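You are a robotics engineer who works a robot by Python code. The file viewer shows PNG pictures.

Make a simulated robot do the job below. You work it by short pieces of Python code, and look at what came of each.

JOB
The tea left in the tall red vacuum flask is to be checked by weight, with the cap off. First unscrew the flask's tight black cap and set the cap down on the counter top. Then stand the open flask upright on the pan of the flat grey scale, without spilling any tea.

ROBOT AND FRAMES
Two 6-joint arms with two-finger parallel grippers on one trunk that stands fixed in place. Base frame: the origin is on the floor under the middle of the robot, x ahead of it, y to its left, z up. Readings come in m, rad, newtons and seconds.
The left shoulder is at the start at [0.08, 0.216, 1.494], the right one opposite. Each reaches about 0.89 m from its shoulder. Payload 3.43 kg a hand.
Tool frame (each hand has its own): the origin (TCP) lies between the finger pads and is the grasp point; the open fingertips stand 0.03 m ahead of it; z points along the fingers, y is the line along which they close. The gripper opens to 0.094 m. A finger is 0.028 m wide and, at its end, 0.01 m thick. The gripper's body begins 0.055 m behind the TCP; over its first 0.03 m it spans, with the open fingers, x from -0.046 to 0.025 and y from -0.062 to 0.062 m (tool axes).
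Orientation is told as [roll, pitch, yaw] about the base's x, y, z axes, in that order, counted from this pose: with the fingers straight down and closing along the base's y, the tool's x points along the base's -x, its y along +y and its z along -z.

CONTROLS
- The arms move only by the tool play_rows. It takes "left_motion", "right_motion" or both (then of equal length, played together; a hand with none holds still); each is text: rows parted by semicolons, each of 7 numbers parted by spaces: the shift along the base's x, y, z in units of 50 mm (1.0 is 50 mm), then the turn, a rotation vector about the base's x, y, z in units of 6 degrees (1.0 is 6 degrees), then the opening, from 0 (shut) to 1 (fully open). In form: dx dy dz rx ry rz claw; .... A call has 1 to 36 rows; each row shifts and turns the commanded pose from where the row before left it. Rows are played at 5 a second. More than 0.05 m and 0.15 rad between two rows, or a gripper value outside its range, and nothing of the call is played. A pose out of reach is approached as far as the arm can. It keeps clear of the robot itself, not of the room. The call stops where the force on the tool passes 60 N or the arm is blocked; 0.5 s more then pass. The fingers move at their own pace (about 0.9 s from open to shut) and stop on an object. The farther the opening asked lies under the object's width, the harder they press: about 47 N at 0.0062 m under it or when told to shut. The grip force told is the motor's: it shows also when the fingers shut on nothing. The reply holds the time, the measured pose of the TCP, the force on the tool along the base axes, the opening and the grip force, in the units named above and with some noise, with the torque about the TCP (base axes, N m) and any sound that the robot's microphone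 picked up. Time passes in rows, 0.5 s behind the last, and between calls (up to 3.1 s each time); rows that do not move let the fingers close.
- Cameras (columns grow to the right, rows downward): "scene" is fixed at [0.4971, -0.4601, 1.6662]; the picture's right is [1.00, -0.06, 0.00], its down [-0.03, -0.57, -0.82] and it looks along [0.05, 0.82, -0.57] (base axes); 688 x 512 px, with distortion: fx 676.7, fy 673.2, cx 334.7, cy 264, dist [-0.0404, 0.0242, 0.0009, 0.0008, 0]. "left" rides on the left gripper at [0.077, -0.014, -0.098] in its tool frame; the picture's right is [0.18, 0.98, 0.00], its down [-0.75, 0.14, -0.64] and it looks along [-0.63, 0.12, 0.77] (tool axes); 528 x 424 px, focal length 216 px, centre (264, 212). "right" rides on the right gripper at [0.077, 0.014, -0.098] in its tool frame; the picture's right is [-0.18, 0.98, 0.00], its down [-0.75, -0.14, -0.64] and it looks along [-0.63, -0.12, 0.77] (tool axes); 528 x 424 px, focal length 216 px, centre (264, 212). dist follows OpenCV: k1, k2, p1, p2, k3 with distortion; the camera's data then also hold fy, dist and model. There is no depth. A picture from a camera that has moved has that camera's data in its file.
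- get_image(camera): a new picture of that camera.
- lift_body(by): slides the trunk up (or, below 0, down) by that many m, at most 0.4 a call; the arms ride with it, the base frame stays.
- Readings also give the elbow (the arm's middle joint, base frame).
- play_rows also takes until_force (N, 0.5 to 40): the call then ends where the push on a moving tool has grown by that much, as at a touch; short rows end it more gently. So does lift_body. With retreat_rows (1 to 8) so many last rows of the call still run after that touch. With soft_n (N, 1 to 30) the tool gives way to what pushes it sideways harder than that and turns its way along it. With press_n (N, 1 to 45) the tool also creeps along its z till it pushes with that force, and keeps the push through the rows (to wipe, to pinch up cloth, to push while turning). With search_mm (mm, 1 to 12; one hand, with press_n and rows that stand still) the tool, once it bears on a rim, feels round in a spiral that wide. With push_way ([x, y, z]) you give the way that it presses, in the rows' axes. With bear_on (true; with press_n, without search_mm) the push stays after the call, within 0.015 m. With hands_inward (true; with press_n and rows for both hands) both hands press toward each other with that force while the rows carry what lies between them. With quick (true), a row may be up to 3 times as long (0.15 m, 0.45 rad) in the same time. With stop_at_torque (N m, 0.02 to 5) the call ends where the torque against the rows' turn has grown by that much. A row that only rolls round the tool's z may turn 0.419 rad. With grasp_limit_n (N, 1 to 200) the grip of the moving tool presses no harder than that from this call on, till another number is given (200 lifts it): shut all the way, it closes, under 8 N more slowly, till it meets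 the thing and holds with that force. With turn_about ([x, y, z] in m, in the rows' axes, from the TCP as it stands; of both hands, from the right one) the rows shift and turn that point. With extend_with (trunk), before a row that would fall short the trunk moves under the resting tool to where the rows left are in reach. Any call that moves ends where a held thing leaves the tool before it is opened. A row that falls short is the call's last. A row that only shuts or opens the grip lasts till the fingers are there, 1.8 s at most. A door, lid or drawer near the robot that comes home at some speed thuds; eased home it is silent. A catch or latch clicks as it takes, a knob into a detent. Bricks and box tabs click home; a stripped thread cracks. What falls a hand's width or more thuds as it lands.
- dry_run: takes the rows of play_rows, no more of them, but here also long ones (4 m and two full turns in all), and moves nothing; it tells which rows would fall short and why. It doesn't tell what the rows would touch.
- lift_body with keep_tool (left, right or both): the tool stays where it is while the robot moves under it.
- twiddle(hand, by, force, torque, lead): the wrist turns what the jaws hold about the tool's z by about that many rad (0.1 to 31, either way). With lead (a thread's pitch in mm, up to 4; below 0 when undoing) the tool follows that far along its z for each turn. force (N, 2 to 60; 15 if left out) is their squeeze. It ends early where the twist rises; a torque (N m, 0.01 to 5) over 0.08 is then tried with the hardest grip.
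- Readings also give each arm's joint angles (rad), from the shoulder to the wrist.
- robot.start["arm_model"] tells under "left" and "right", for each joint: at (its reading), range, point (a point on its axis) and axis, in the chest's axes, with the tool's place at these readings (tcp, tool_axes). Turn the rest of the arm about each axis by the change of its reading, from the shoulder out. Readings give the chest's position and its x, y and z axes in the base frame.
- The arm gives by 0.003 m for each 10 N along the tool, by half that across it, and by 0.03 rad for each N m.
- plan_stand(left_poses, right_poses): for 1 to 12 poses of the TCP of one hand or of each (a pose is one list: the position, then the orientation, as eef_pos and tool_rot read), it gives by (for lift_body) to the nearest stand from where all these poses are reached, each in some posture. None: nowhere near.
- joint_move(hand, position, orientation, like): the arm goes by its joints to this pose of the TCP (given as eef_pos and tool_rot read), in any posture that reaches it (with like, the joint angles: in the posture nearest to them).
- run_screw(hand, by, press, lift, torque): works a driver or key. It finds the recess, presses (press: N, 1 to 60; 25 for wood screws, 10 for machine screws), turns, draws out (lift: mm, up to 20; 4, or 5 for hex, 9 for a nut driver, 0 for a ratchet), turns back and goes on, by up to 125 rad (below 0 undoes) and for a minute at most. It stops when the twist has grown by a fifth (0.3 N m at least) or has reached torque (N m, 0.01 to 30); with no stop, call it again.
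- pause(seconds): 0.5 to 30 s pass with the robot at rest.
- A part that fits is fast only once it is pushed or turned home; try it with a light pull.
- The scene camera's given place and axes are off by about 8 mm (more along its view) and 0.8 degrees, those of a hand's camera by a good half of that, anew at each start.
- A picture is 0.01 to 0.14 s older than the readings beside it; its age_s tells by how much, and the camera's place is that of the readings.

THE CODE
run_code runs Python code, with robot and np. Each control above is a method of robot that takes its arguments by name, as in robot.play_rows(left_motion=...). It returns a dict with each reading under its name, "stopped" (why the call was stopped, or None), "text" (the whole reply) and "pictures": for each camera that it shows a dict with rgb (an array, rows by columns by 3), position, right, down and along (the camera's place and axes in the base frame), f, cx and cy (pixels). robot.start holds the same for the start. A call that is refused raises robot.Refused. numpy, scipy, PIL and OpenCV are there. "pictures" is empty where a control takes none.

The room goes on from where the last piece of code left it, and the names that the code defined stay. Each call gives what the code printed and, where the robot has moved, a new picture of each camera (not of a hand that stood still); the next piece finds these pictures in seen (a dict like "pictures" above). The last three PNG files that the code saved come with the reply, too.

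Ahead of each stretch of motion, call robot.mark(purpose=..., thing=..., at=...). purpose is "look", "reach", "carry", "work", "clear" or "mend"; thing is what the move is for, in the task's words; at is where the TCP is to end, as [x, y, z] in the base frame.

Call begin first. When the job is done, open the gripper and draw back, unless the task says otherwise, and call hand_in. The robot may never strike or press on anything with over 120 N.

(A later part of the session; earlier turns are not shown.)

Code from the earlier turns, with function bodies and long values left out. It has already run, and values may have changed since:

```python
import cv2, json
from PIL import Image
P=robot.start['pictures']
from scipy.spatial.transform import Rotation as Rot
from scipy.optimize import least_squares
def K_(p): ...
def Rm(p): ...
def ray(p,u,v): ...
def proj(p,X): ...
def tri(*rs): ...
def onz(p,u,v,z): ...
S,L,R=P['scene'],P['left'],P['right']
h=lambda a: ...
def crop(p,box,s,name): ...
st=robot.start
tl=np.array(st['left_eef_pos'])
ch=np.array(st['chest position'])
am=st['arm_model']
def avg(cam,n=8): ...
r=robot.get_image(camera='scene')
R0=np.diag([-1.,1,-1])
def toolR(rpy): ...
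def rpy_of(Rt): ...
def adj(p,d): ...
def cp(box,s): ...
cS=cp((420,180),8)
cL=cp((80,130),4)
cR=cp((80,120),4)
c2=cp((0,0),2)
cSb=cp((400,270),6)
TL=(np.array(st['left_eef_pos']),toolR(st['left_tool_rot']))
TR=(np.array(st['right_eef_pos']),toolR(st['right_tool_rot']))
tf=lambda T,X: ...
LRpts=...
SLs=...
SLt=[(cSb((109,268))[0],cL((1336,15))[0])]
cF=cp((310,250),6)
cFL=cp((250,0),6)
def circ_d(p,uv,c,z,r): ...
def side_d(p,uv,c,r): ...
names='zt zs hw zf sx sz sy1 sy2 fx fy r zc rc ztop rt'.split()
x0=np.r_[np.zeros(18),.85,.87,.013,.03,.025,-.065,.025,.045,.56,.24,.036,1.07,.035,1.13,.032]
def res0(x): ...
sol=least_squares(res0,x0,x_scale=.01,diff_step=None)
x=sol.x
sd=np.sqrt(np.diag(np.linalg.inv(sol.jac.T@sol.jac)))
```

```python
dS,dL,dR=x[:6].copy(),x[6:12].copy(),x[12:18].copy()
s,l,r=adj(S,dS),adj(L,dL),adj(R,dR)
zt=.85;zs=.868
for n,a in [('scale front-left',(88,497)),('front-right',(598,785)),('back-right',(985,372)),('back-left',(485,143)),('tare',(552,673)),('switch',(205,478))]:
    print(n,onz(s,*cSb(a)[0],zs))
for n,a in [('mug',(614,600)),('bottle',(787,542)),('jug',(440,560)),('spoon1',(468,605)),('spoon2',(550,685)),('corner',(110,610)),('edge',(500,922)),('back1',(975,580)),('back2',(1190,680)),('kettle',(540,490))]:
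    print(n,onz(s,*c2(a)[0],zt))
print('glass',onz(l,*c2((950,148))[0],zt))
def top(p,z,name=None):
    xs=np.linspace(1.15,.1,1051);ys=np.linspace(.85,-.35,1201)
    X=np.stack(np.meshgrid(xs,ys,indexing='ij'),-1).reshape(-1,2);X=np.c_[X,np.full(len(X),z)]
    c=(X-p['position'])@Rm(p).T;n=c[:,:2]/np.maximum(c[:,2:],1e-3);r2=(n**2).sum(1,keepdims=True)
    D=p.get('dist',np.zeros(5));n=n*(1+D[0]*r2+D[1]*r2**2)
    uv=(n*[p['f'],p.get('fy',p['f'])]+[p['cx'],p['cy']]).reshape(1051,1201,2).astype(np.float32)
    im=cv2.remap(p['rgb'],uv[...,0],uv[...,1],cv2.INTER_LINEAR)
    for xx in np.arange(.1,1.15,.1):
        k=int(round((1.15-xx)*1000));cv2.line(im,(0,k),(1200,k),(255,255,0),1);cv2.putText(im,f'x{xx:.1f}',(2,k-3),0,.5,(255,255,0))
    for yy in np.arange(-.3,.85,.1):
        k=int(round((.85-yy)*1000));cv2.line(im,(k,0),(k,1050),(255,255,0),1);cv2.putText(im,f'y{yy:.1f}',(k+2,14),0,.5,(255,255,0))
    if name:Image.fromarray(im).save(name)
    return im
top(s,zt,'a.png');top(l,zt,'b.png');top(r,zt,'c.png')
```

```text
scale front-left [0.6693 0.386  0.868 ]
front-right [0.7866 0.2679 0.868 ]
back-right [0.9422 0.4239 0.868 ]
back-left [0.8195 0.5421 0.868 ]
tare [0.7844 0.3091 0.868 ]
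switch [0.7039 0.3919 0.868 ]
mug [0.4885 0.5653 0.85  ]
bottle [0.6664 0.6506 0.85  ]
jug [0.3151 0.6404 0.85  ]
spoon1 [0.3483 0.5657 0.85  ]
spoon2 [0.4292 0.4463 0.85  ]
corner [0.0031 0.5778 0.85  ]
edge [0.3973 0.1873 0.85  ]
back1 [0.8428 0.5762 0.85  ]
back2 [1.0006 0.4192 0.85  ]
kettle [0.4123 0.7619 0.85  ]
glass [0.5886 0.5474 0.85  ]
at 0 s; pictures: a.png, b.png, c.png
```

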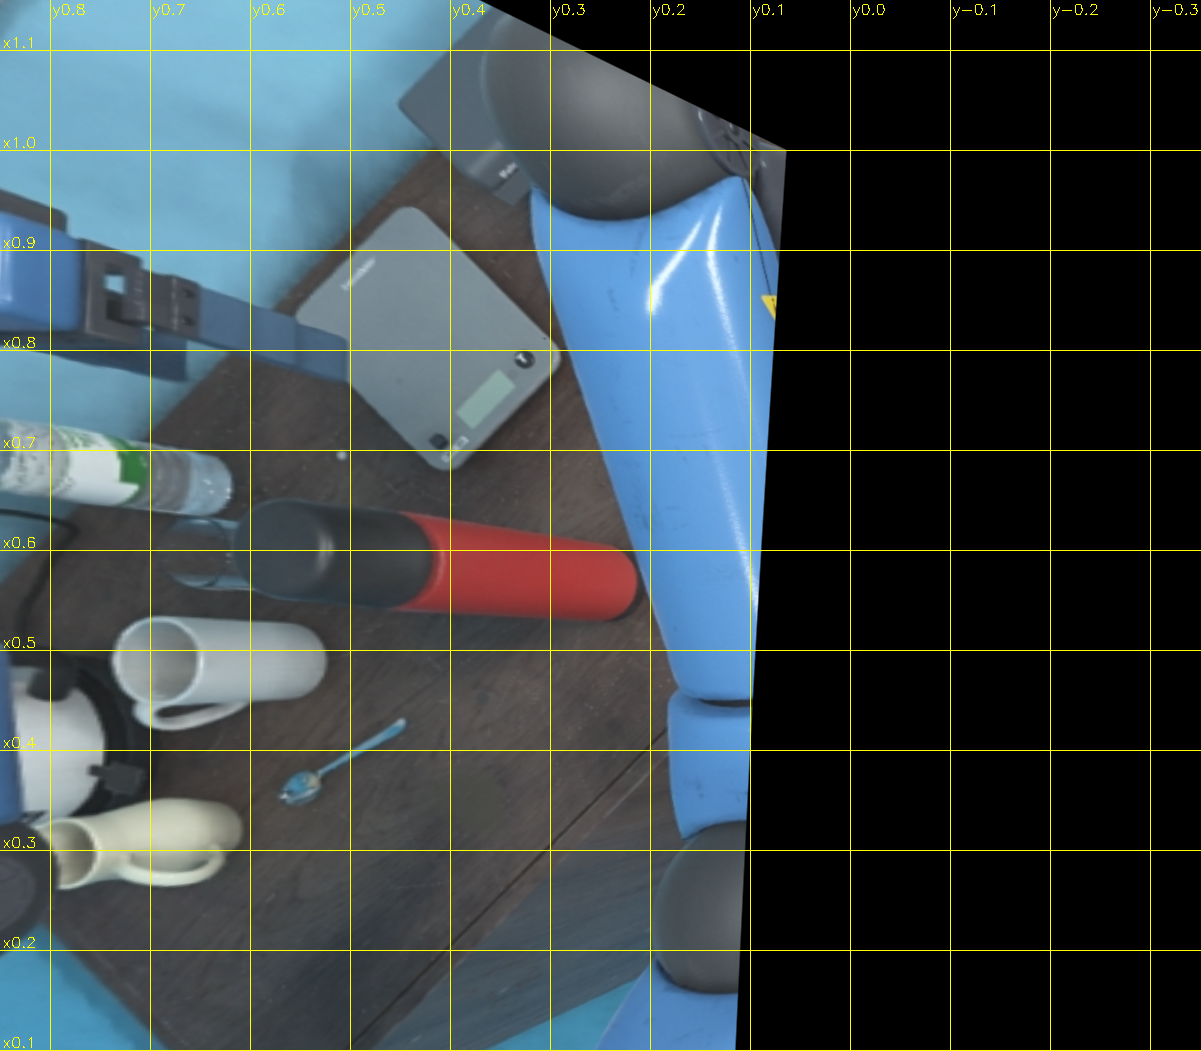

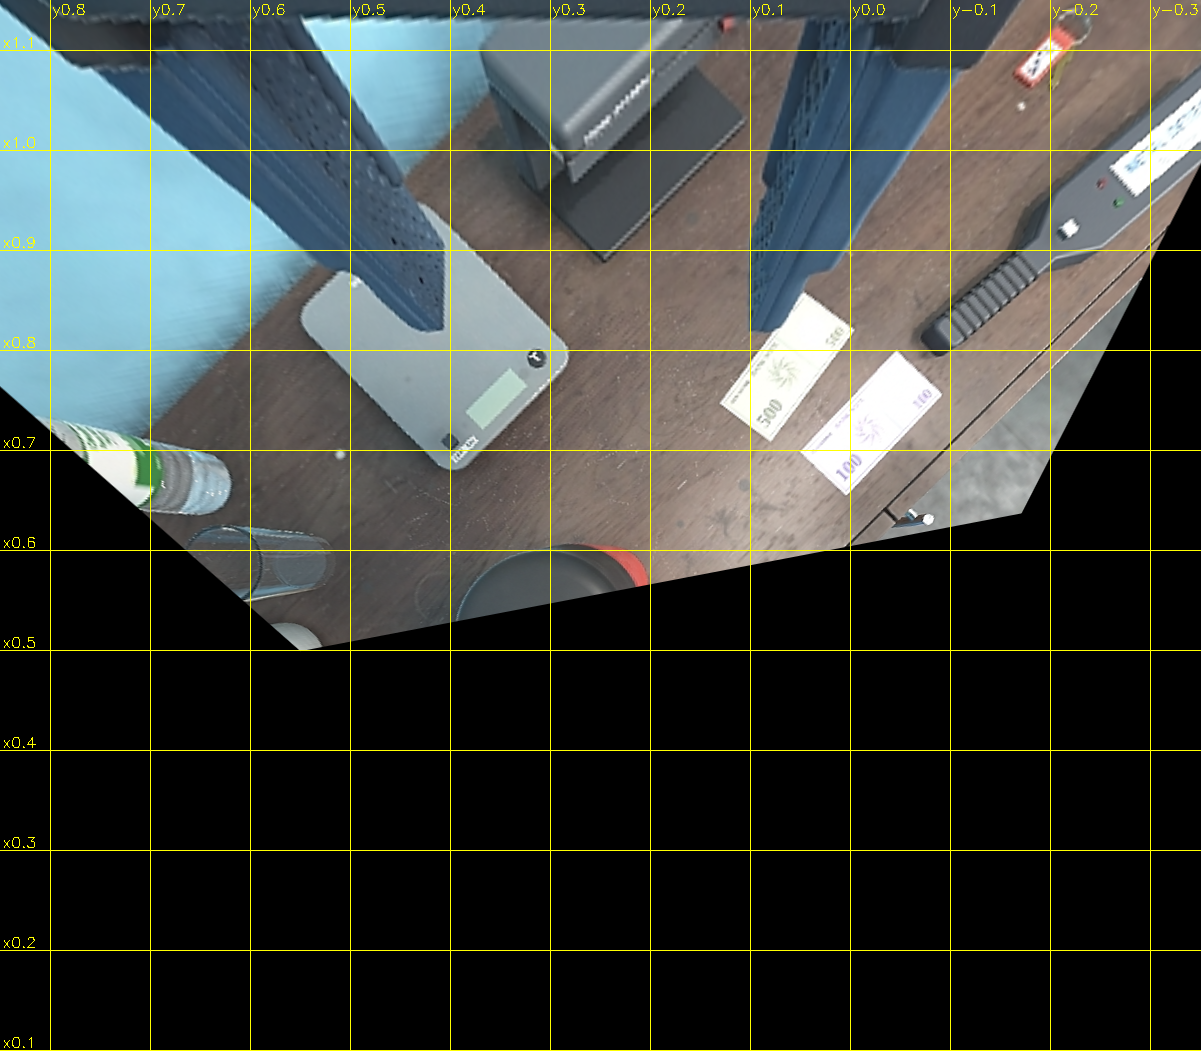

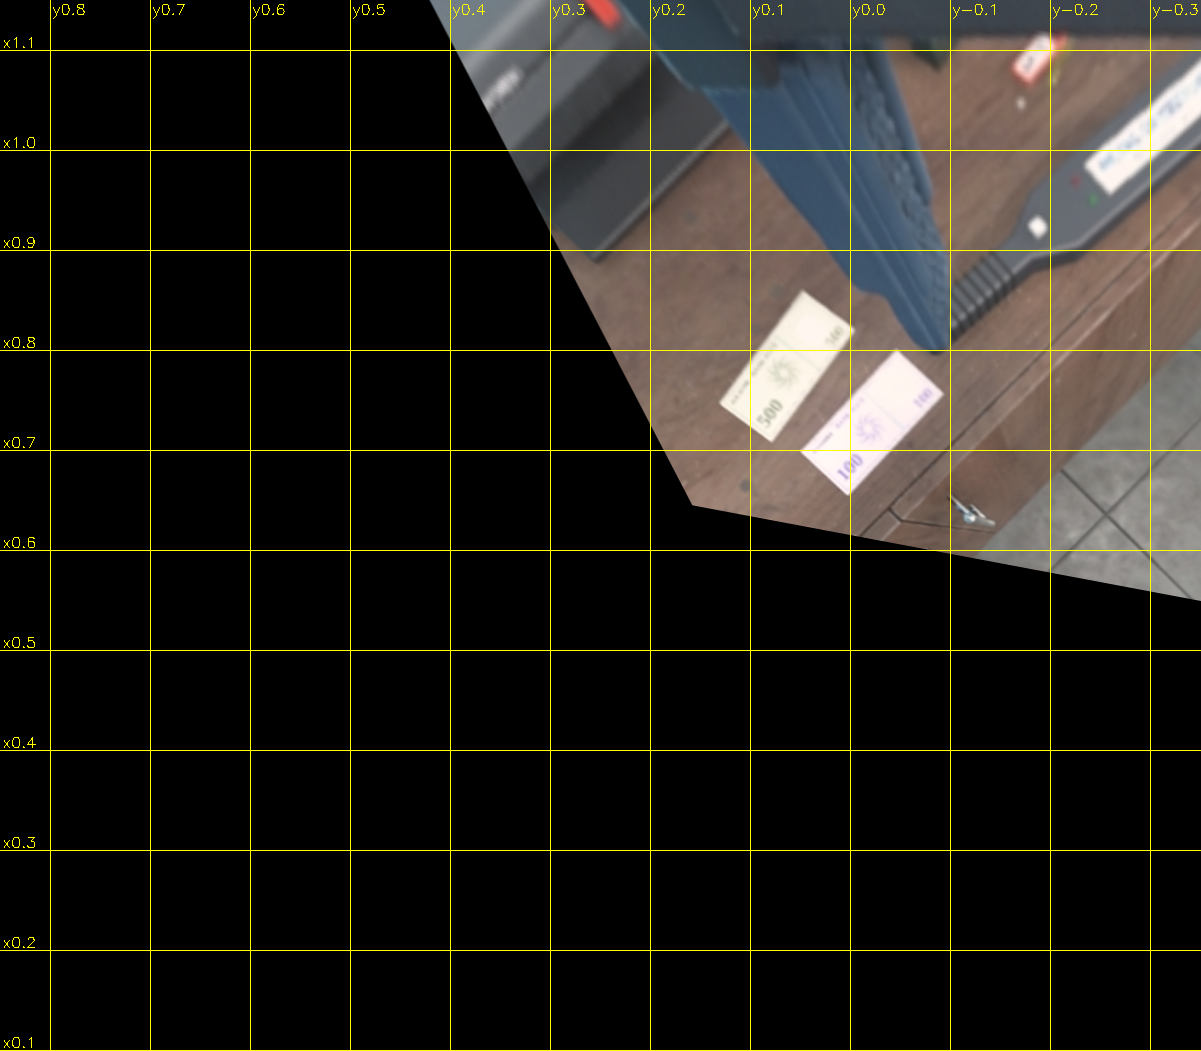

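```python
from scipy.spatial.transform import Slerp
def fk(side,q,cz):
    m=am[side];pts=np.array(m['point']);ax=np.array(m['axis']);Rr=np.eye(3);t=np.zeros(3);out=[]
    for i in range(7):
        out.append(Rr@pts[i]+t)
        if np.linalg.norm(ax[i])<.5: continue
        Ri=Rot.from_rotvec(ax[i]/np.linalg.norm(ax[i])*(q[i]-m['at'][i])).as_matrix()
        t=Rr@(pts[i]-Ri@pts[i])+t;Rr=Rr@Ri
    o=np.array([0,0,cz])
    return Rr@np.array(m['tcp'])+t+o,Rr@np.array(m['tool_axes']).T,np.array(out)+o
def ik(side,p,Rt,cz,q0):
    def f(q):
        a,b,_=fk(side,q,cz);return np.r_[a-p,.3*Rot.from_matrix(b@Rt.T).as_rotvec(),1e-4*(q-q0)]
    so=least_squares(f,np.array(q0,float));return so.x,np.linalg.norm(so.fun[:6])
rad=np.radians
SHL=np.array([.0795,.2156]);SHR=np.array([.0795,-.2156])
FL=np.array([.5672,.2417]);PAN=np.array([.818,.419])
def sideR(xy,down=15): 
    d=np.array(xy[:2])-SHL;return toolR([0,-rad(90-down),np.arctan2(d[1],d[0])])
def ease(t): return t*t*(3-2*t)
def rows(poses,claws):
    out=[]
    if np.isscalar(claws): claws=[claws]*(len(poses)-1)
    for (p0,Ra),(p1,Rb),c in zip(poses[:-1],poses[1:],claws):
        v=np.r_[(np.array(p1)-p0)/.05,Rot.from_matrix(Rb@Ra.T).as_rotvec()/rad(6),c]
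        out.append(' '.join(f'{a:.4f}' for a in v))
    return '; '.join(out)
def pose(rd,s): return np.array(rd[s+'_eef_pos']),toolR(rd[s+'_tool_rot'])
def pol(sh,r_,az,z): return np.r_[sh+r_*np.array([np.cos(az),np.sin(az)]),z]
DZ=.15
RG=sideR(FL);G=np.r_[FL,.975]-RG[:,2]*.003;PRE=G-RG[:,2]*.09
N=24;lp=[];rp=[]
sl=Slerp([0,1],Rot.from_matrix([TL[1],RG]))
r0=np.linalg.norm(TR[0][:2]-SHR)
for i in range(N+1):
    u=ease(i/N);w=ease(min(1,i/(N-3)))
    lp.append((TL[0]+(PRE+[0,0,DZ]-TL[0])*w+[0,0,.02*np.sin(np.pi*w**1.5)],sl(w).as_matrix()))
    rp.append((pol(SHR,r0+(.666-r0)*u,rad(32)*u,TR[0][2]),toolR([0,0,rad(-125)*u])))
rp[0]=TR
ql=np.array(st['left_joint angles']);qr=np.array(st['right_joint angles'])
for i in range(0,N+1,3):
    ql,e1=ik('left',*lp[i],1.4946,ql);qr,e2=ik('right',*rp[i],1.4946,qr);print(i,lp[i][0],ql.round(2),rp[i][0],qr.round(2),round(e1+e2,4))
cz=1.4946-DZ
print('R after',ik('right',*rp[-1],cz,qr))
for z in(1.165,1.087):print('R cap',ik('right',np.r_[FL,z],toolR([0,0,rad(-122)]),cz,qr))
print('R put',ik('right',np.array([.615,.1,.889]),toolR([0,0,rad(-122)]),cz,qr))
for p_,R_ in[(G,RG),(np.r_[PAN,.993],sideR(PAN))]:
    q,e=ik('left',p_,R_,cz,ql);print('L',q,e,fk('left',q,cz)[2][[3,5]])
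LM,RM=rows(lp,1),rows(rp,1)
print(robot.dry_run(left_motion=LM,right_motion=RM)['text'])
print(robot.plan_stand(left_poses=[list(map(float,np.r_[G,rpy_of(RG)])),list(map(float,np.r_[PAN,.993,rpy_of(sideR(PAN))]))],right_poses=[[.567,.242,1.087,0,0,-2.1],[.567,.242,1.165,0,0,3.],[.615,.1,.889,0,0,3.]])['text'])
```

```text
0 [0.6831 0.2156 1.1704] [ 0.    0.85  0.    1.12  0.   -1.98  0.  ] [ 0.6821 -0.2155  1.1621] [-0.    0.84 -0.    1.12 -0.   -1.96  0.  ] 0.0
3 [0.6717 0.2168 1.17  ] [ 0.    0.77  0.    1.28 -0.   -1.98  0.  ] [ 0.6846 -0.2011  1.1621] [-0.02  0.85 -0.    1.1   0.   -1.95  0.12] 0.0
6 [0.6423 0.2198 1.1716] [ 0.01  0.59  0.    1.61 -0.01 -1.94  0.  ] [ 0.6897 -0.1622  1.1621] [-0.09  0.88 -0.    1.05  0.   -1.93  0.43] 0.0
9 [0.6022 0.224  1.176 ] [ 0.01  0.36  0.    1.95 -0.01 -1.79  0.  ] [ 0.6925 -0.1061  1.1621] [-0.18  0.91  0.    0.98  0.   -1.89  0.87] 0.0
12 [0.5584 0.2285 1.1774] [ 0.02  0.09  0.    2.2  -0.01 -1.51  0.  ] [ 0.6892 -0.0408  1.1621] [-0.28  0.96 -0.    0.88  0.   -1.84  1.37] 0.0
15 [0.5183 0.2327 1.1688] [ 0.03 -0.17  0.    2.31 -0.01 -1.09  0.01] [0.6789 0.0251 1.1621] [-0.38  1.02 -0.    0.77  0.   -1.79  1.87] 0.0
18 [0.4889 0.2357 1.1553] [ 0.05 -0.36  0.    2.3  -0.01 -0.7   0.01] [0.6641 0.0823 1.1621] [-0.47  1.08 -0.    0.65  0.   -1.72  2.31] 0.0
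21 [0.4775 0.2369 1.1491] [ 0.05 -0.42  0.    2.28 -0.   -0.54  0.  ] [0.6503 0.1223 1.1621] [-0.53  1.13 -0.    0.54  0.   -1.67  2.62] 0.0
24 [0.4775 0.2369 1.1491] [ 0.05 -0.42  0.    2.28 -0.   -0.54  0.  ] [0.6443 0.1373 1.1621] [-0.56  1.16 -0.    0.48  0.   -1.64  2.74] 0.0
R after (array([-0.5584,  1.2887, -0.    ,  0.6753,  0.0002, -1.9641,  2.7403]), np.float64(4.259464417585129e-08))
R cap (array([-0.7532,  1.3096, -0.    ,  0.6395,  0.0003, -1.9492,  2.8827]), np.float64(3.909284896476257e-08))
R cap (array([-0.7532,  1.2039, -0.    ,  0.6163,  0.0002, -1.8203,  2.8826]), np.float64(3.4298639976809316e-08))
R put (array([-0.5325,  0.8967, -0.    ,  0.6215,  0.0002, -1.5183,  2.6619]), np.float64(3.7536494354556806e-08))
L [ 0.0533 -0.181   0.      2.0155 -0.0003 -0.5259  0.0003] 1.5185887748212517e-08 [[0.0508 0.2141 0.9816]
 [0.3666 0.231  1.0288]]
L [ 0.2687  0.6545  0.      0.9258 -0.0004 -0.2718  0.0003] 1.7166619342067736e-07 [[0.3206 0.282  1.0799]
 [0.6271 0.3665 1.046 ]]
every row is in reach
by: None
at 0 s; pictures: scene
```

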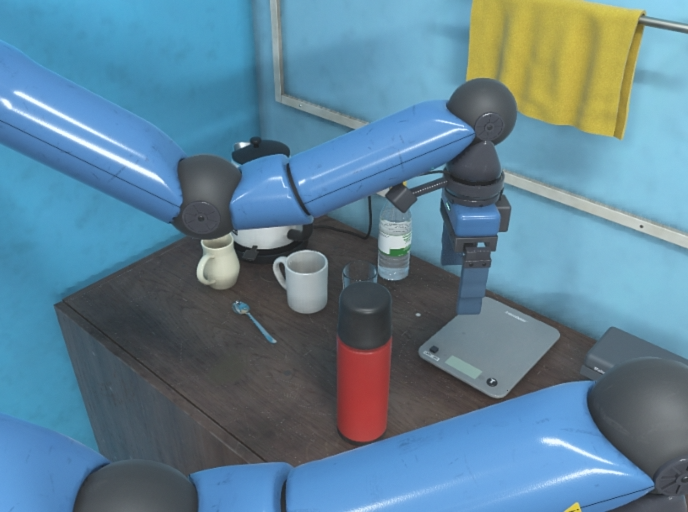

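```python
fl=lambda a:list(map(float,a))
for n,p_ in[('G',np.r_[G,rpy_of(RG)]),('PRE',np.r_[PRE,rpy_of(RG)]),('pan',np.r_[PAN,.993,rpy_of(sideR(PAN))])]:
    print(n,robot.plan_stand(left_poses=[fl(p_)])['text'])
for p_ in[[.567,.242,1.087,0,0,-2.1],[.567,.242,1.087,0,0,0.7],[.567,.242,1.087,0,0,3.],[.567,.242,1.165,0,0,3.],[.567,.242,1.165,0,0,-2.1],[.615,.1,.889,0,0,3.],[.6,.1,.889,0,0,3.],[.58,.11,.889,0,0,3.]]:
    print(p_,robot.plan_stand(right_poses=[p_])['text'])
print(robot.plan_stand(right_poses=[[.567,.242,1.087,0,0,-2.1],[.567,.242,1.165,0,0,3.]])['text'])
print(robot.plan_stand(right_poses=[[.567,.242,1.087,0,0,-2.1],[.567,.242,1.165,0,0,3.],[.615,.1,.889,0,0,3.]])['text'])
```

```text
G by: 0.0
PRE by: 0.0
pan by: -0.4
[0.567, 0.242, 1.087, 0, 0, -2.1] by: None
[0.567, 0.242, 1.087, 0, 0, 0.7] by: None
[0.567, 0.242, 1.087, 0, 0, 3.0] by: None
[0.567, 0.242, 1.165, 0, 0, 3.0] by: None
[0.567, 0.242, 1.165, 0, 0, -2.1] by: None
[0.615, 0.1, 0.889, 0, 0, 3.0] by: -0.3
[0.6, 0.1, 0.889, 0, 0, 3.0] by: -0.3
[0.58, 0.11, 0.889, 0, 0, 3.0] by: -0.2
by: None
by: None
at 0 s; pictures: scene
```

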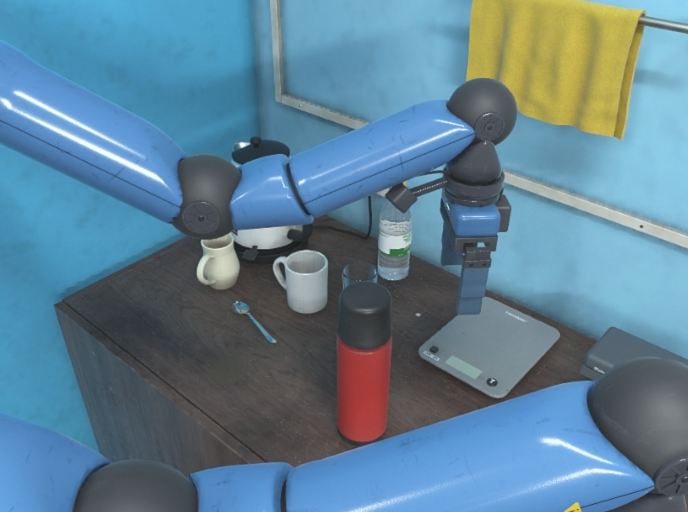

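```python
up=np.array([0,0,DZ])
Y=lambda a:toolR([0,0,rad(a)])
Lq=[TL,lp[8],lp[14],lp[-1],lp[-1]]+[(G+up,RG)]*9
Rq=[TR,rp[8],rp[14],rp[-1],(rp[-1][0]+up,rp[-1][1]),(np.r_[FL,1.16]+up,Y(-120)),(np.r_[FL,1.087]+up,Y(-120)),(np.r_[FL,1.087]+up,Y(-10)),(np.r_[FL,1.087]+up,Y(100)),(np.r_[FL,1.087]+up,Y(205)),(np.r_[FL,1.165]+up,Y(205)),(pol(SHR,.668,rad(31),1.16)+up,Y(190)),(pol(SHR,.64,rad(31),1.03)+up,Y(190)),(np.array([.615,.1,.889])+up,Y(190))]
print(robot.dry_run(left_motion=rows(Lq,1),right_motion=rows(Rq,1))['text'])
Lq=[TL,lp[8],lp[14],lp[-1],(G+up,RG),(np.r_[PAN,1.03]+up,sideR(PAN)),(np.r_[PAN,.99]+up,sideR(PAN))]
print(robot.dry_run(left_motion=rows(Lq,1))['text'])
```

```text
every row is in reach
every row is in reach
at 0 s; pictures: scene
```

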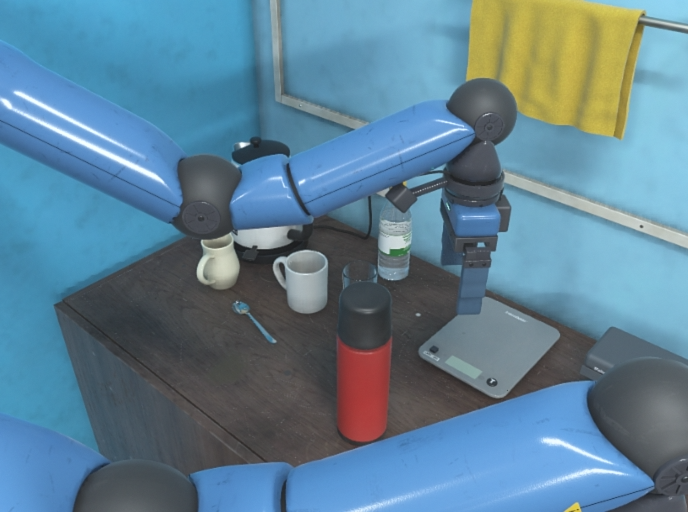

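```python
robot.mark(purpose='reach',thing='red vacuum flask and its black cap',at=fl(PRE+up))
rd=robot.play_rows(left_motion=LM,right_motion=RM);print(rd['text']);rd1=rd
```

```text
time_s: 5.2
left_eef_pos: [0.4767, 0.2366, 1.1495]
left_tool_rot: [0.004, -1.307, 0.052]
left_wrist_force: [0.0, 0.3, 1.5]
left_wrist_torque: [0.01, 0.0, 0.01]
left_width: 0.0939
left_grasp_force: 0.0
left_joint angles: [0.054, -0.426, 0.0, 2.285, -0.003, -0.553, 0.002]
left_elbow: [-0.0365, 0.2084, 1.1503]
right_eef_pos: [0.6444, 0.1376, 1.1624]
right_tool_rot: [0.0, -0.001, -2.183]
right_wrist_force: [0.5, 0.1, -0.4]
right_wrist_torque: [-0.02, -0.01, 0.01]
right_width: 0.0942
right_grasp_force: 0.1
right_joint angles: [-0.559, 1.154, 0.0, 0.49, 0.0, -1.646, 2.742]
right_elbow: [0.3732, -0.0323, 1.383]
left joints allow a turn about the tool's z of: [2.967, -2.967]
right joints allow a turn about the tool's z of: [0.175, -5.76]
trunk travel left (down, up): [-0.825, 0.015]
chest position: [-0.0, -0.0001, 1.4946]
chest axes: [[1.0, 0.0, -0.0002], [0.0, 1.0, 0.0], [0.0002, 0.0, 1.0]]
at 5 s; pictures: scene, right, left
```

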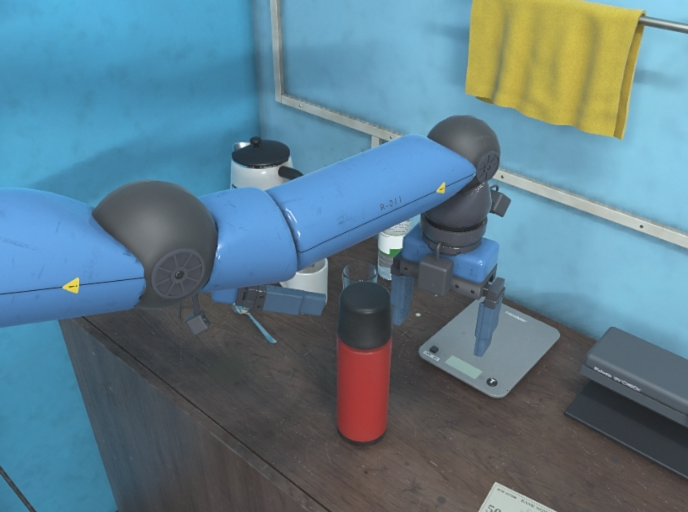

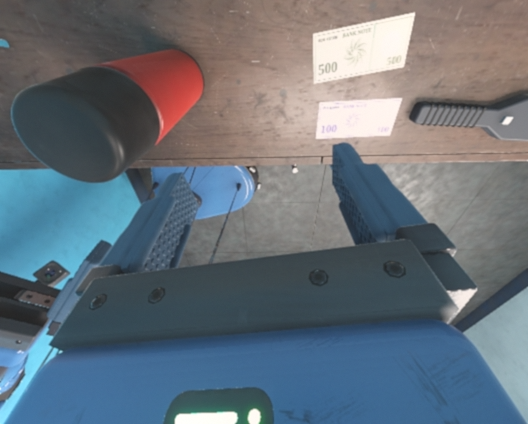

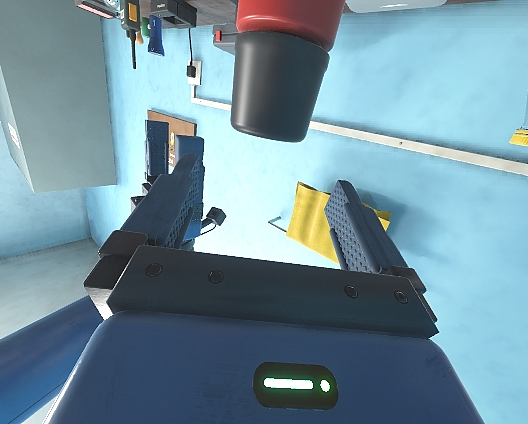

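```python
P1=dict(seen)
D={'scene':dS,'left':dL,'right':dR}
def overlay(p,box,sc,name,c=None,rings=None):
    c=FL if c is None else c
    rings=rings or [(.85,.0383),(1.048,.0378),(1.107,.034)]
    im=np.array(Image.fromarray(p['rgb']).crop(box).resize(((box[2]-box[0])*sc,(box[3]-box[1])*sc),Image.BICUBIC))
    t=np.linspace(0,2*np.pi,90)
    for z,r_ in rings:
        q=(proj(p,np.c_[c[0]+r_*np.cos(t),c[1]+r_*np.sin(t),np.full_like(t,z)])-box[:2]+.5)*sc
        for a in q:cv2.circle(im,(int(a[0]),int(a[1])),1,(0,255,0),-1)
    Image.fromarray(im).save(name)
overlay(adj(P1['left'],dL),(200,0,380,160),6,'a.png')
overlay(adj(P1['right'],dR),(0,30,230,200),6,'b.png')
crop(P1['right'],(290,0,440,150),6,'c.png')
```

```text
at 5 s; pictures: a.png, b.png, c.png
```

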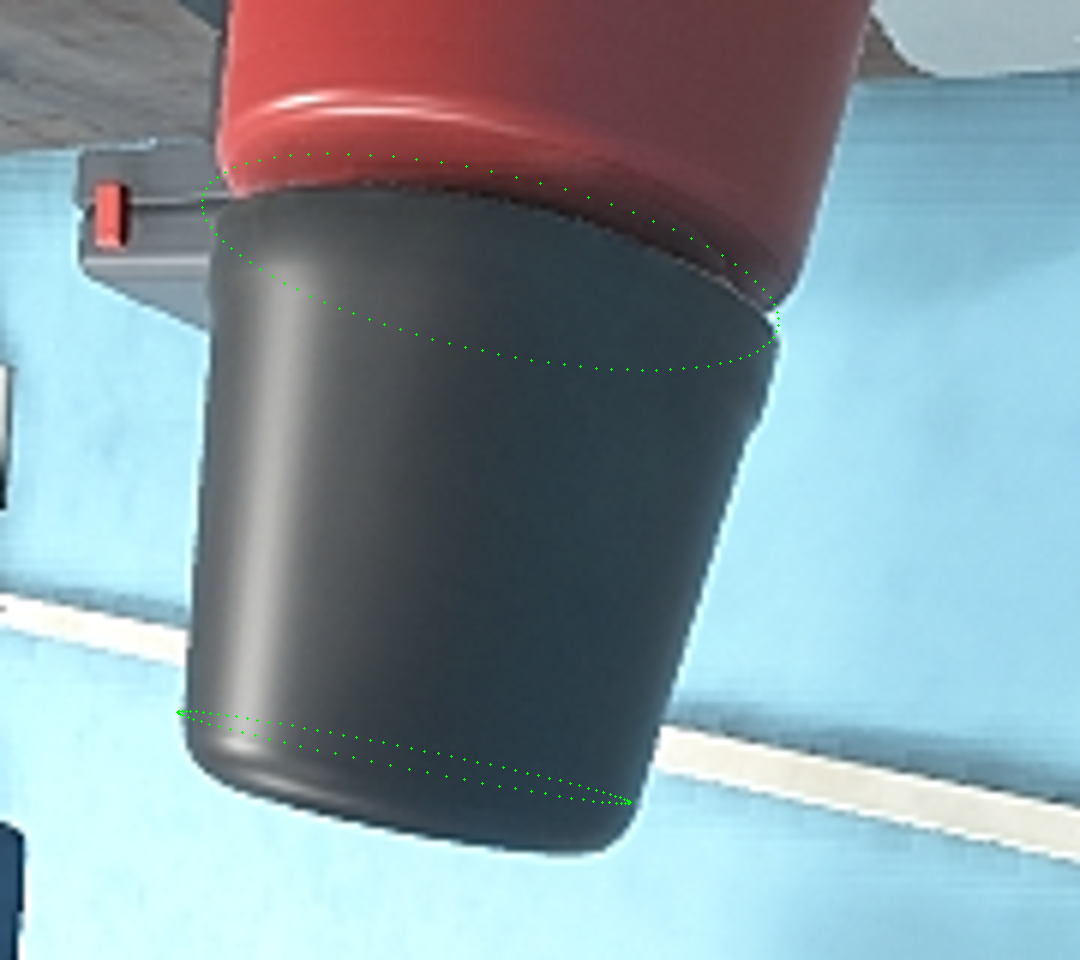

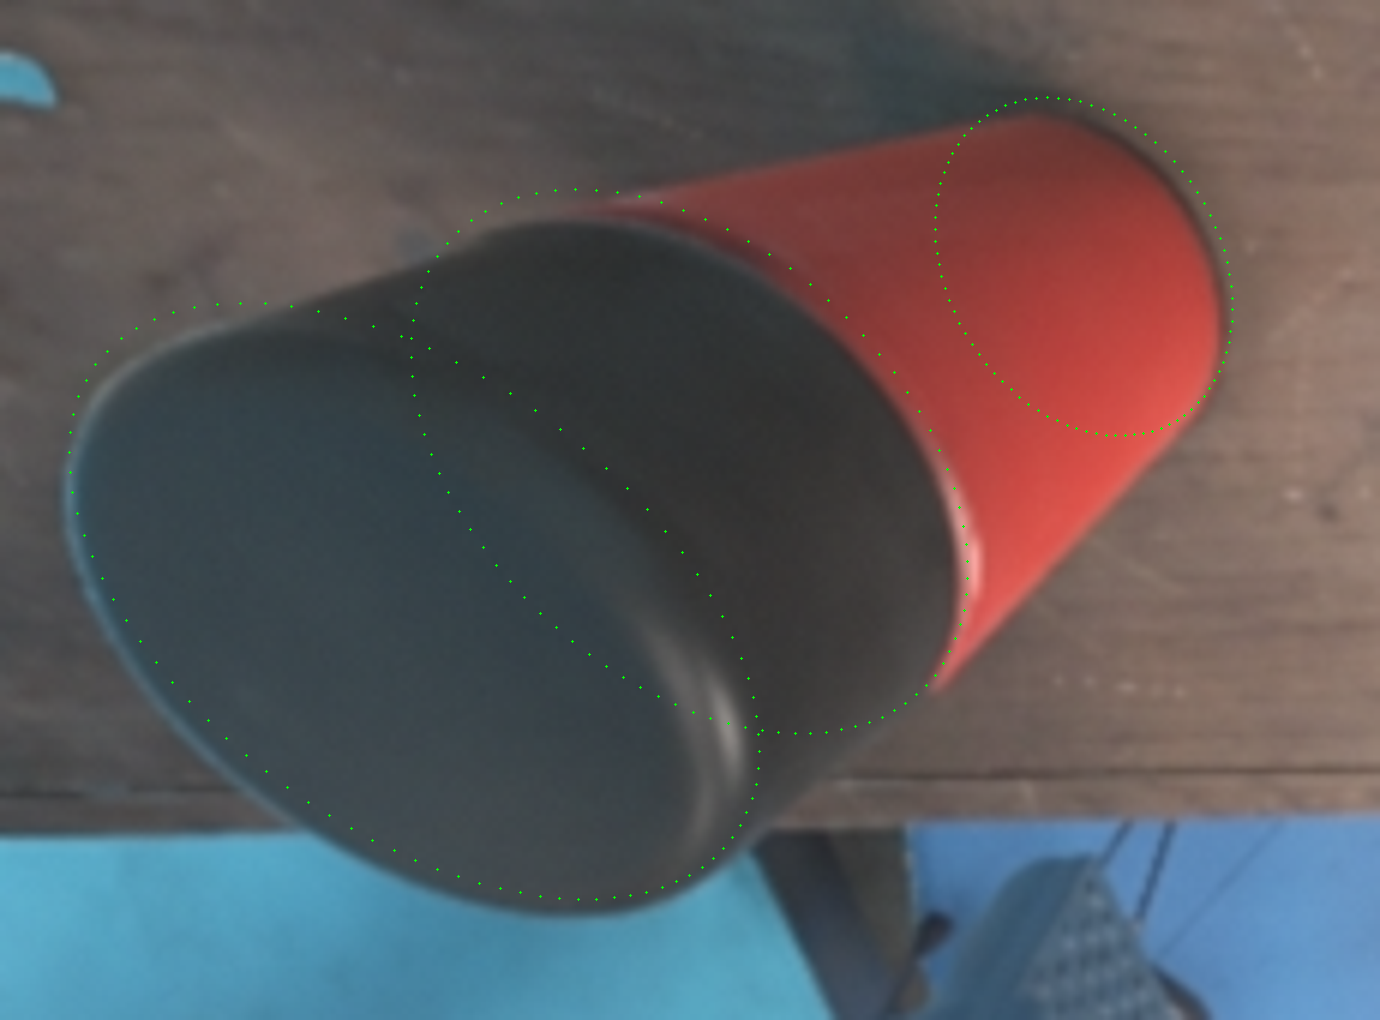

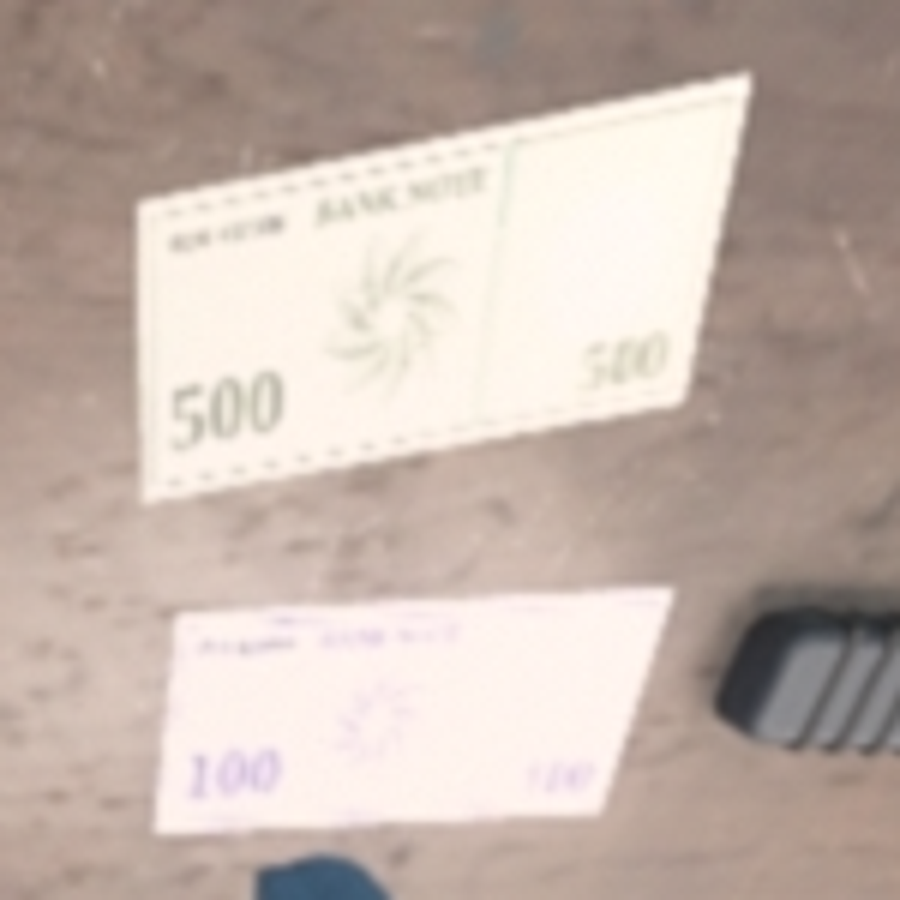

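```python
ca=cp((200,0),6);cb=cp((0,30),6);cc=cp((290,0),6)
def res1(x):
    e=list(res0(x));v=dict(zip(names,x[18:]));c=(v['fx'],v['fy'])
    l0=adj(L,x[6:12]);l1=adj(P1['left'],x[6:12]);r1=adj(P1['right'],x[12:18]);s1=adj(P1['scene'],x[:6])
    for (a,b),n in zip(LRpts,cc((155,834),(176,614),(674,588),(602,815),(144,503),(138,202),(686,403))):
        e+=list((proj(r1,onz(l0,*c2(b)[0],v['zt']))[0]-n)/.8)
    e+=list((proj(s1,onz(r1,*cc((138,202))[0],v['zt']))[0]-[495,482])/1.)
    e+=list(circ_d(l1,ca((240,198),(310,185),(400,184),(500,198),(600,226),(700,270),(765,315)),c,v['zc'],v['rc'])/.7)
    e+=list(side_d(l1,ca((211,250),(772,380)),c,v['rc'])/.5)
    e+=list(side_d(l1,ca((229,10),(219,130),(868,10),(812,230)),c,v['r'])/.7)
    e+=list(circ_d(l1,ca((300,806),(400,829),(500,846)),c,v['ztop'],v['rt']-.004)/1.)
    e+=list(circ_d(r1,cb((580,221),(700,245),(800,305),(900,412),(957,550),(945,650)),c,v['zc'],v['rc'])/.7)
    e+=list(side_d(r1,cb((700,182),(980,123),(990,635),(1170,440)),c,v['r'])/.7)
    e+=list(circ_d(r1,cb((110,375),(62,500),(110,650),(240,790),(400,882),(570,918),(700,885)),c,v['ztop']-.0025,v['rt'])/1.)
    return np.array(e)
sol=least_squares(res1,x,x_scale=.01);x1=sol.x;sd=np.sqrt(np.diag(np.linalg.inv(sol.jac.T@sol.jac)))
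print(sol.cost,len(sol.fun));print(x1[:18].reshape(3,6))
for n,a,b in zip(names,x1[18:],sd[18:]):print(n,round(a,4),round(b,4))
print(np.round(sol.fun[117:],1))
dS,dL,dR=x1[:6].copy(),x1[6:12].copy(),x1[12:18].copy()
v=dict(zip(names,x1[18:]));FL=np.array([v['fx'],v['fy']])
if np.linalg.norm(FL-[.5672,.2417])<.008:
    robot.mark(purpose='reach',thing='red vacuum flask',at=fl(PRE))
    rd=robot.lift_body(by=-DZ,keep_tool='right');print(rd['text'])
```

```text
48.77958288130442 166
[[-0.0052  0.0044  0.0001  0.0094  0.0057 -0.0044]
 [-0.0022 -0.002  -0.0064 -0.0006 -0.0045  0.0051]
 [ 0.0027 -0.0001  0.0046  0.0012  0.0007 -0.0091]]
zt 0.8489 0.0013
zs 0.8676 0.0019
hw 0.0136 0.0002
zf 0.0297 0.0005
sx 0.0246 0.0009
sz -0.0639 0.0007
sy1 0.0215 0.0004
sy2 0.0392 0.0006
fx 0.5659 0.0005
fy 0.242 0.0004
r 0.038 0.0003
zc 1.0494 0.0003
rc 0.0375 0.0002
ztop 1.1135 0.0005
rt 0.0329 0.0003
[ 0.4 -0.4  0.9  0.7 -1.2  1.2  0.3 -0.8  0.6 -0.3 -0.2  1.5 -0.5  0.1
 -0.2 -0.9 -1.3 -0.9  0.3  0.8  0.6  0.1  0.5 -1.8  1.4 -0.7 -1.2  0.3
  0.5 -0.5 -0.6 -0.6 -1.7 -0.5 -0.3 -0.1 -0.1 -1.1 -0.4 -0.2  0.7  0.4
  1.2 -0.4  0.6  0.4 -0.1 -0.3  1.7]
time_s: 7.8
left_eef_pos: [0.4769, 0.2375, 0.9996]
left_tool_rot: [0.003, -1.306, 0.052]
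left_wrist_force: [-0.7, -0.6, -0.2]
left_wrist_torque: [-0.03, 0.01, 0.0]
left_width: 0.0939
left_grasp_force: 0.0
left_joint angles: [0.054, -0.424, 0.0, 2.283, -0.002, -0.552, 0.0]
left_elbow: [-0.0362, 0.2095, 0.9964]
right_eef_pos: [0.6446, 0.138, 1.1638]
right_tool_rot: [0.0, -0.001, -2.183]
right_wrist_force: [0.3, 0.5, 0.1]
right_wrist_torque: [0.0, 0.0, 0.02]
right_width: 0.0942
right_grasp_force: 0.1
right_joint angles: [-0.559, 1.29, 0.0, 0.679, 0.0, -1.97, 2.742]
right_elbow: [0.3864, -0.0236, 1.2778]
trunk travel left (down, up): [-0.675, 0.165]
chest position: [-0.0016, 0.0001, 1.3438]
chest axes: [[1.0, 0.0, -0.0002], [0.0, 1.0, -0.0001], [0.0002, 0.0001, 1.0]]
at 8 s; pictures: scene, left
```

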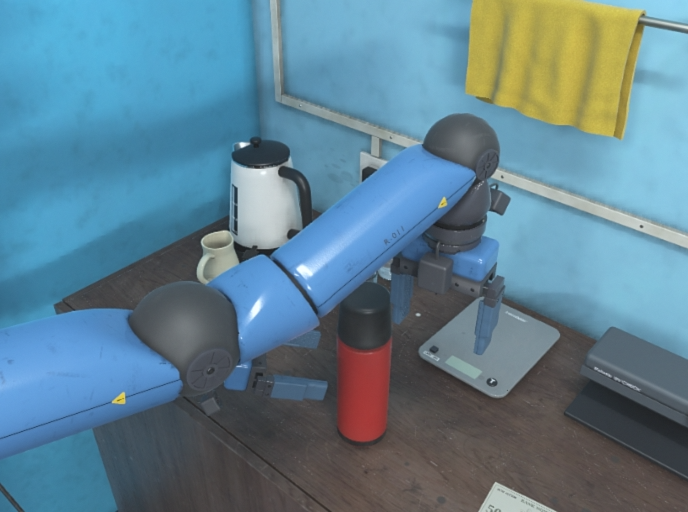

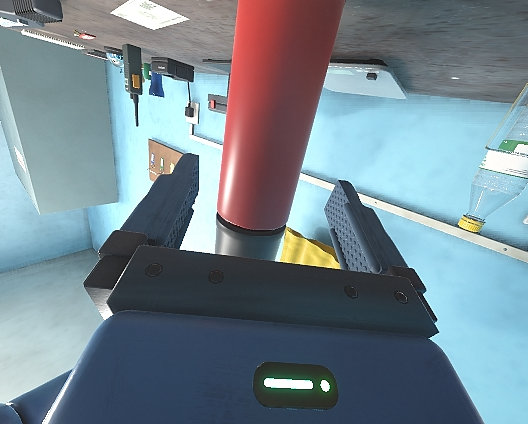

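```python
P2=dict(seen)
def line(a,b,N):
    sl=Slerp([0,1],Rot.from_matrix([a[1],b[1]]))
    return [(a[0]+(np.array(b[0])-a[0])*ease(i/N),sl(ease(i/N)).as_matrix()) for i in range(N+1)]
RG=sideR(FL);G=np.r_[FL,.975]-RG[:,2]*.003
N=9
lp=line(pose(rd,'left'),(G,RG),N)
a=pose(rd,'right');rp=line(a,(np.r_[FL,1.16],Y(-120)),N)
ra,rb=np.linalg.norm(a[0][:2]-SHR),np.linalg.norm(FL-SHR)
for i in range(1,N):
    p_=rp[i][0];d=p_[:2]-SHR;p_[:2]=SHR+d/np.linalg.norm(d)*(ra+(rb-ra)*ease(i/N))
lp+=[lp[-1]]*2;rp+=[rp[-1]]*2
LM,RM=rows(lp,[1]*(N+1)+[0]),rows(rp,1)
t=robot.dry_run(left_motion=LM,right_motion=RM)['text'];print(t)
if t.startswith('every'):
    robot.mark(purpose='reach',thing='red vacuum flask',at=fl(G))
    rd=robot.play_rows(left_motion=LM,right_motion=RM);print(rd['text']);print(G)
```

```text
every row is in reach
time_s: 11.0
left_eef_pos: [0.564, 0.2408, 0.9748]
left_tool_rot: [0.009, -1.318, 0.043]
left_wrist_force: [0.6, -1.9, 1.7]
left_mean force: [0.23, -0.91, 0.71]
left_wrist_torque: [-0.03, 0.0, -0.03]
left_width: 0.0777
left_grasp_force: 46.9
left_joint angles: [0.052, -0.188, 0.0, 2.019, -0.003, -0.513, 0.002]
left_elbow: [0.048, 0.2135, 0.9796]
right_eef_pos: [0.5665, 0.24, 1.1577]
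right_tool_rot: [-0.002, 0.003, -2.094]
right_wrist_force: [0.4, 0.1, 0.3]
right_mean force: [0.04, 0.06, 0.28]
right_wrist_torque: [-0.04, -0.01, 0.02]
right_width: 0.0942
right_grasp_force: 0.0
right_joint angles: [-0.752, 1.29, 0.0, 0.661, 0.002, -1.95, 2.848]
right_elbow: [0.3453, 0.0273, 1.2782]
left joints allow a turn about the tool's z of: [2.967, -2.967]
right joints allow a turn about the tool's z of: [0.175, -5.76]
trunk travel left (down, up): [-0.675, 0.165]
chest position: [0.0007, -0.0012, 1.3446]
chest axes: [[1.0, -0.0002, -0.0001], [0.0002, 1.0, 0.0003], [0.0001, -0.0003, 1.0]]
[0.563  0.2418 0.9758]
at 11 s; pictures: scene, right, left
```

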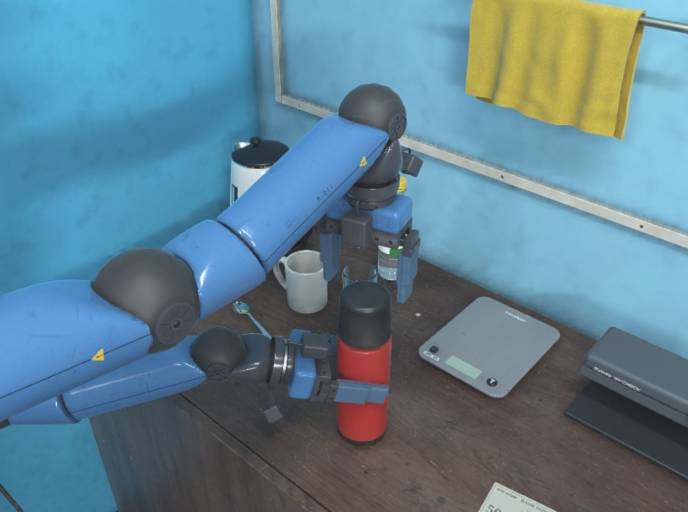

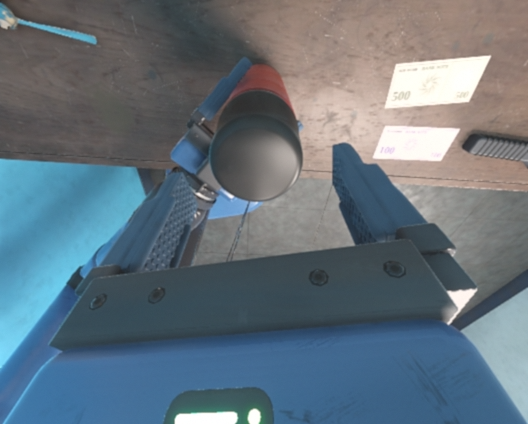

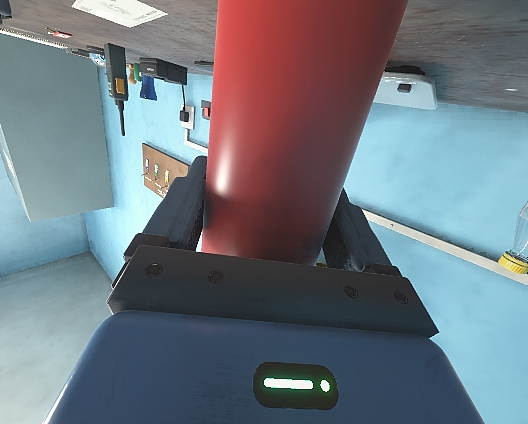

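```python
P3=dict(seen);rd3=rd
rings=[(.85,.038),(1.0494,.0375),(1.111,.033)]
overlay(adj(P3['right'],dR),(170,45,360,215),6,'a.png',rings=rings)
overlay(adj(P3['scene'],dS),(290,220,440,460),5,'b.png',rings=rings)
```

```text
at 11 s; pictures: a.png, b.png
```

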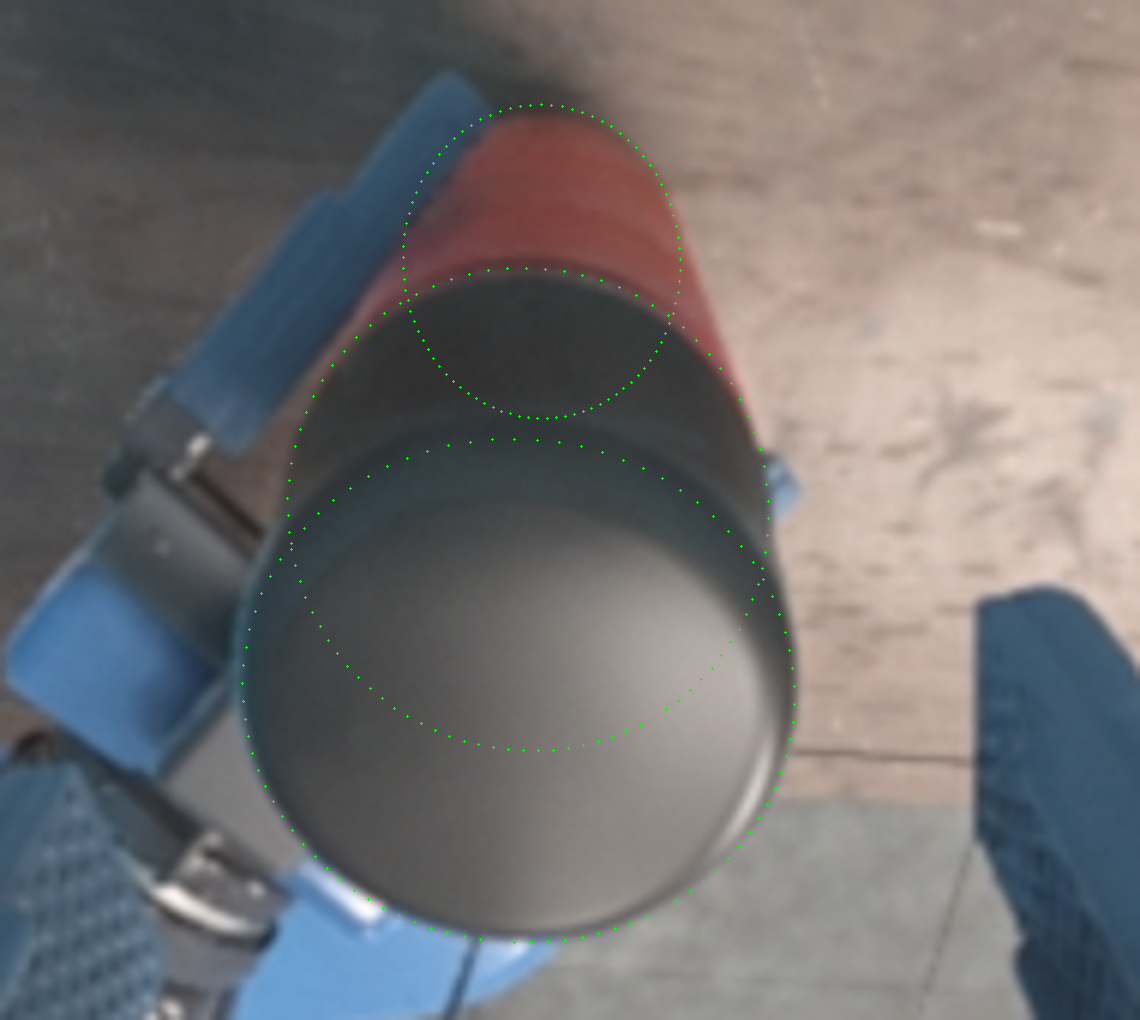

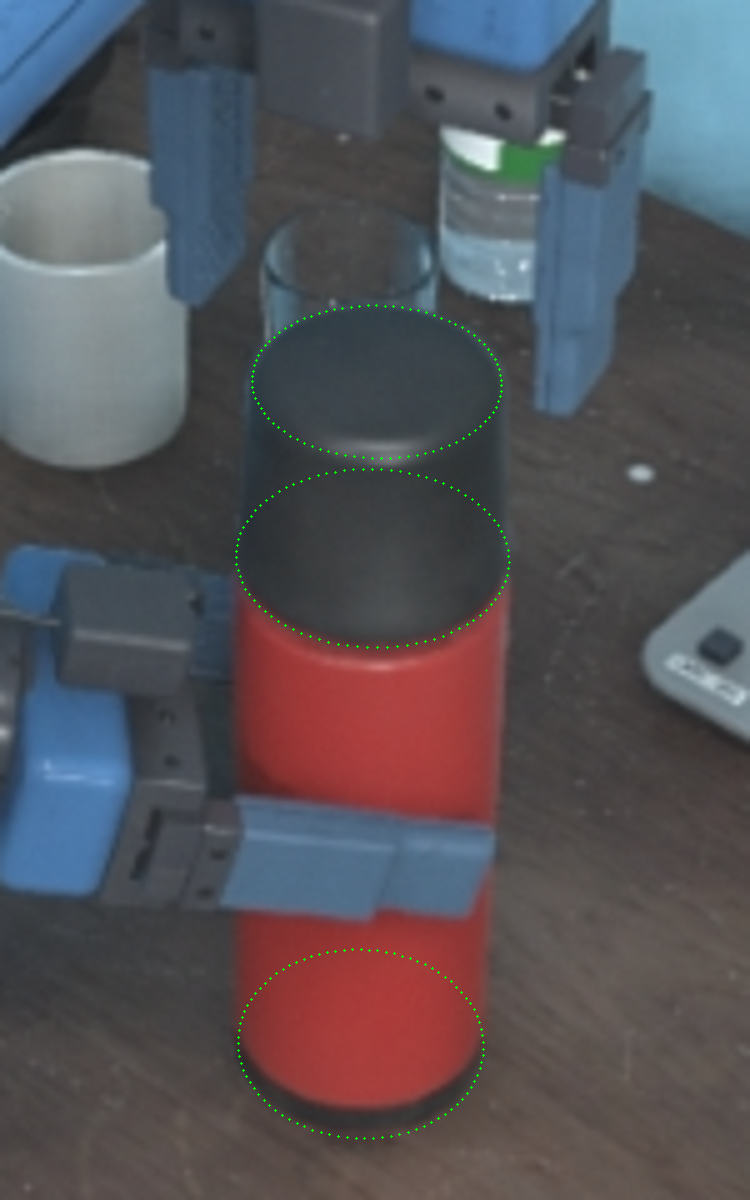

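```python
C=np.r_[FL[0],FL[1]-.0003,1.083]
N=7
rp=line(pose(rd,'right'),(C,Y(-120)),N);rp+=[rp[-1]]*2
robot.mark(purpose='reach',thing='black cap',at=fl(C))
rd=robot.play_rows(right_motion=rows(rp,[1]*(N+1)+[0]));print(rd['text']);print(C)
```

```text
time_s: 14.0
left_eef_pos: [0.5636, 0.241, 0.9749]
left_tool_rot: [0.009, -1.32, 0.043]
left_wrist_force: [-2.2, -3.1, 2.1]
left_mean force: [-0.72, -2.99, 1.58]
left_wrist_torque: [0.01, -0.06, 0.04]
left_width: 0.0777
left_grasp_force: 46.5
left_joint angles: [0.051, -0.19, 0.0, 2.021, -0.009, -0.511, 0.005]
left_elbow: [0.048, 0.2135, 0.9796]
right_eef_pos: [0.564, 0.2424, 1.0846]
right_tool_rot: [0.002, -0.004, -2.098]
right_wrist_force: [1.7, 0.9, 0.0]
right_mean force: [1.15, 0.42, 0.0]
right_wrist_torque: [0.02, 0.0, -0.02]
right_width: 0.0728
right_grasp_force: 46.9
right_joint angles: [-0.759, 1.194, 0.0, 0.63, -0.005, -1.826, 2.852]
right_elbow: [0.3342, 0.0263, 1.2454]
right joints allow a turn about the tool's z of: [0.0, -5.76]
trunk travel left (down, up): [-0.675, 0.165]
chest position: [0.0011, -0.0009, 1.3446]
chest axes: [[1.0, 0.0, -0.0004], [0.0, 1.0, 0.0002], [0.0004, -0.0002, 1.0]]
[0.5659 0.2417 1.083 ]
at 14 s; pictures: scene, right
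```

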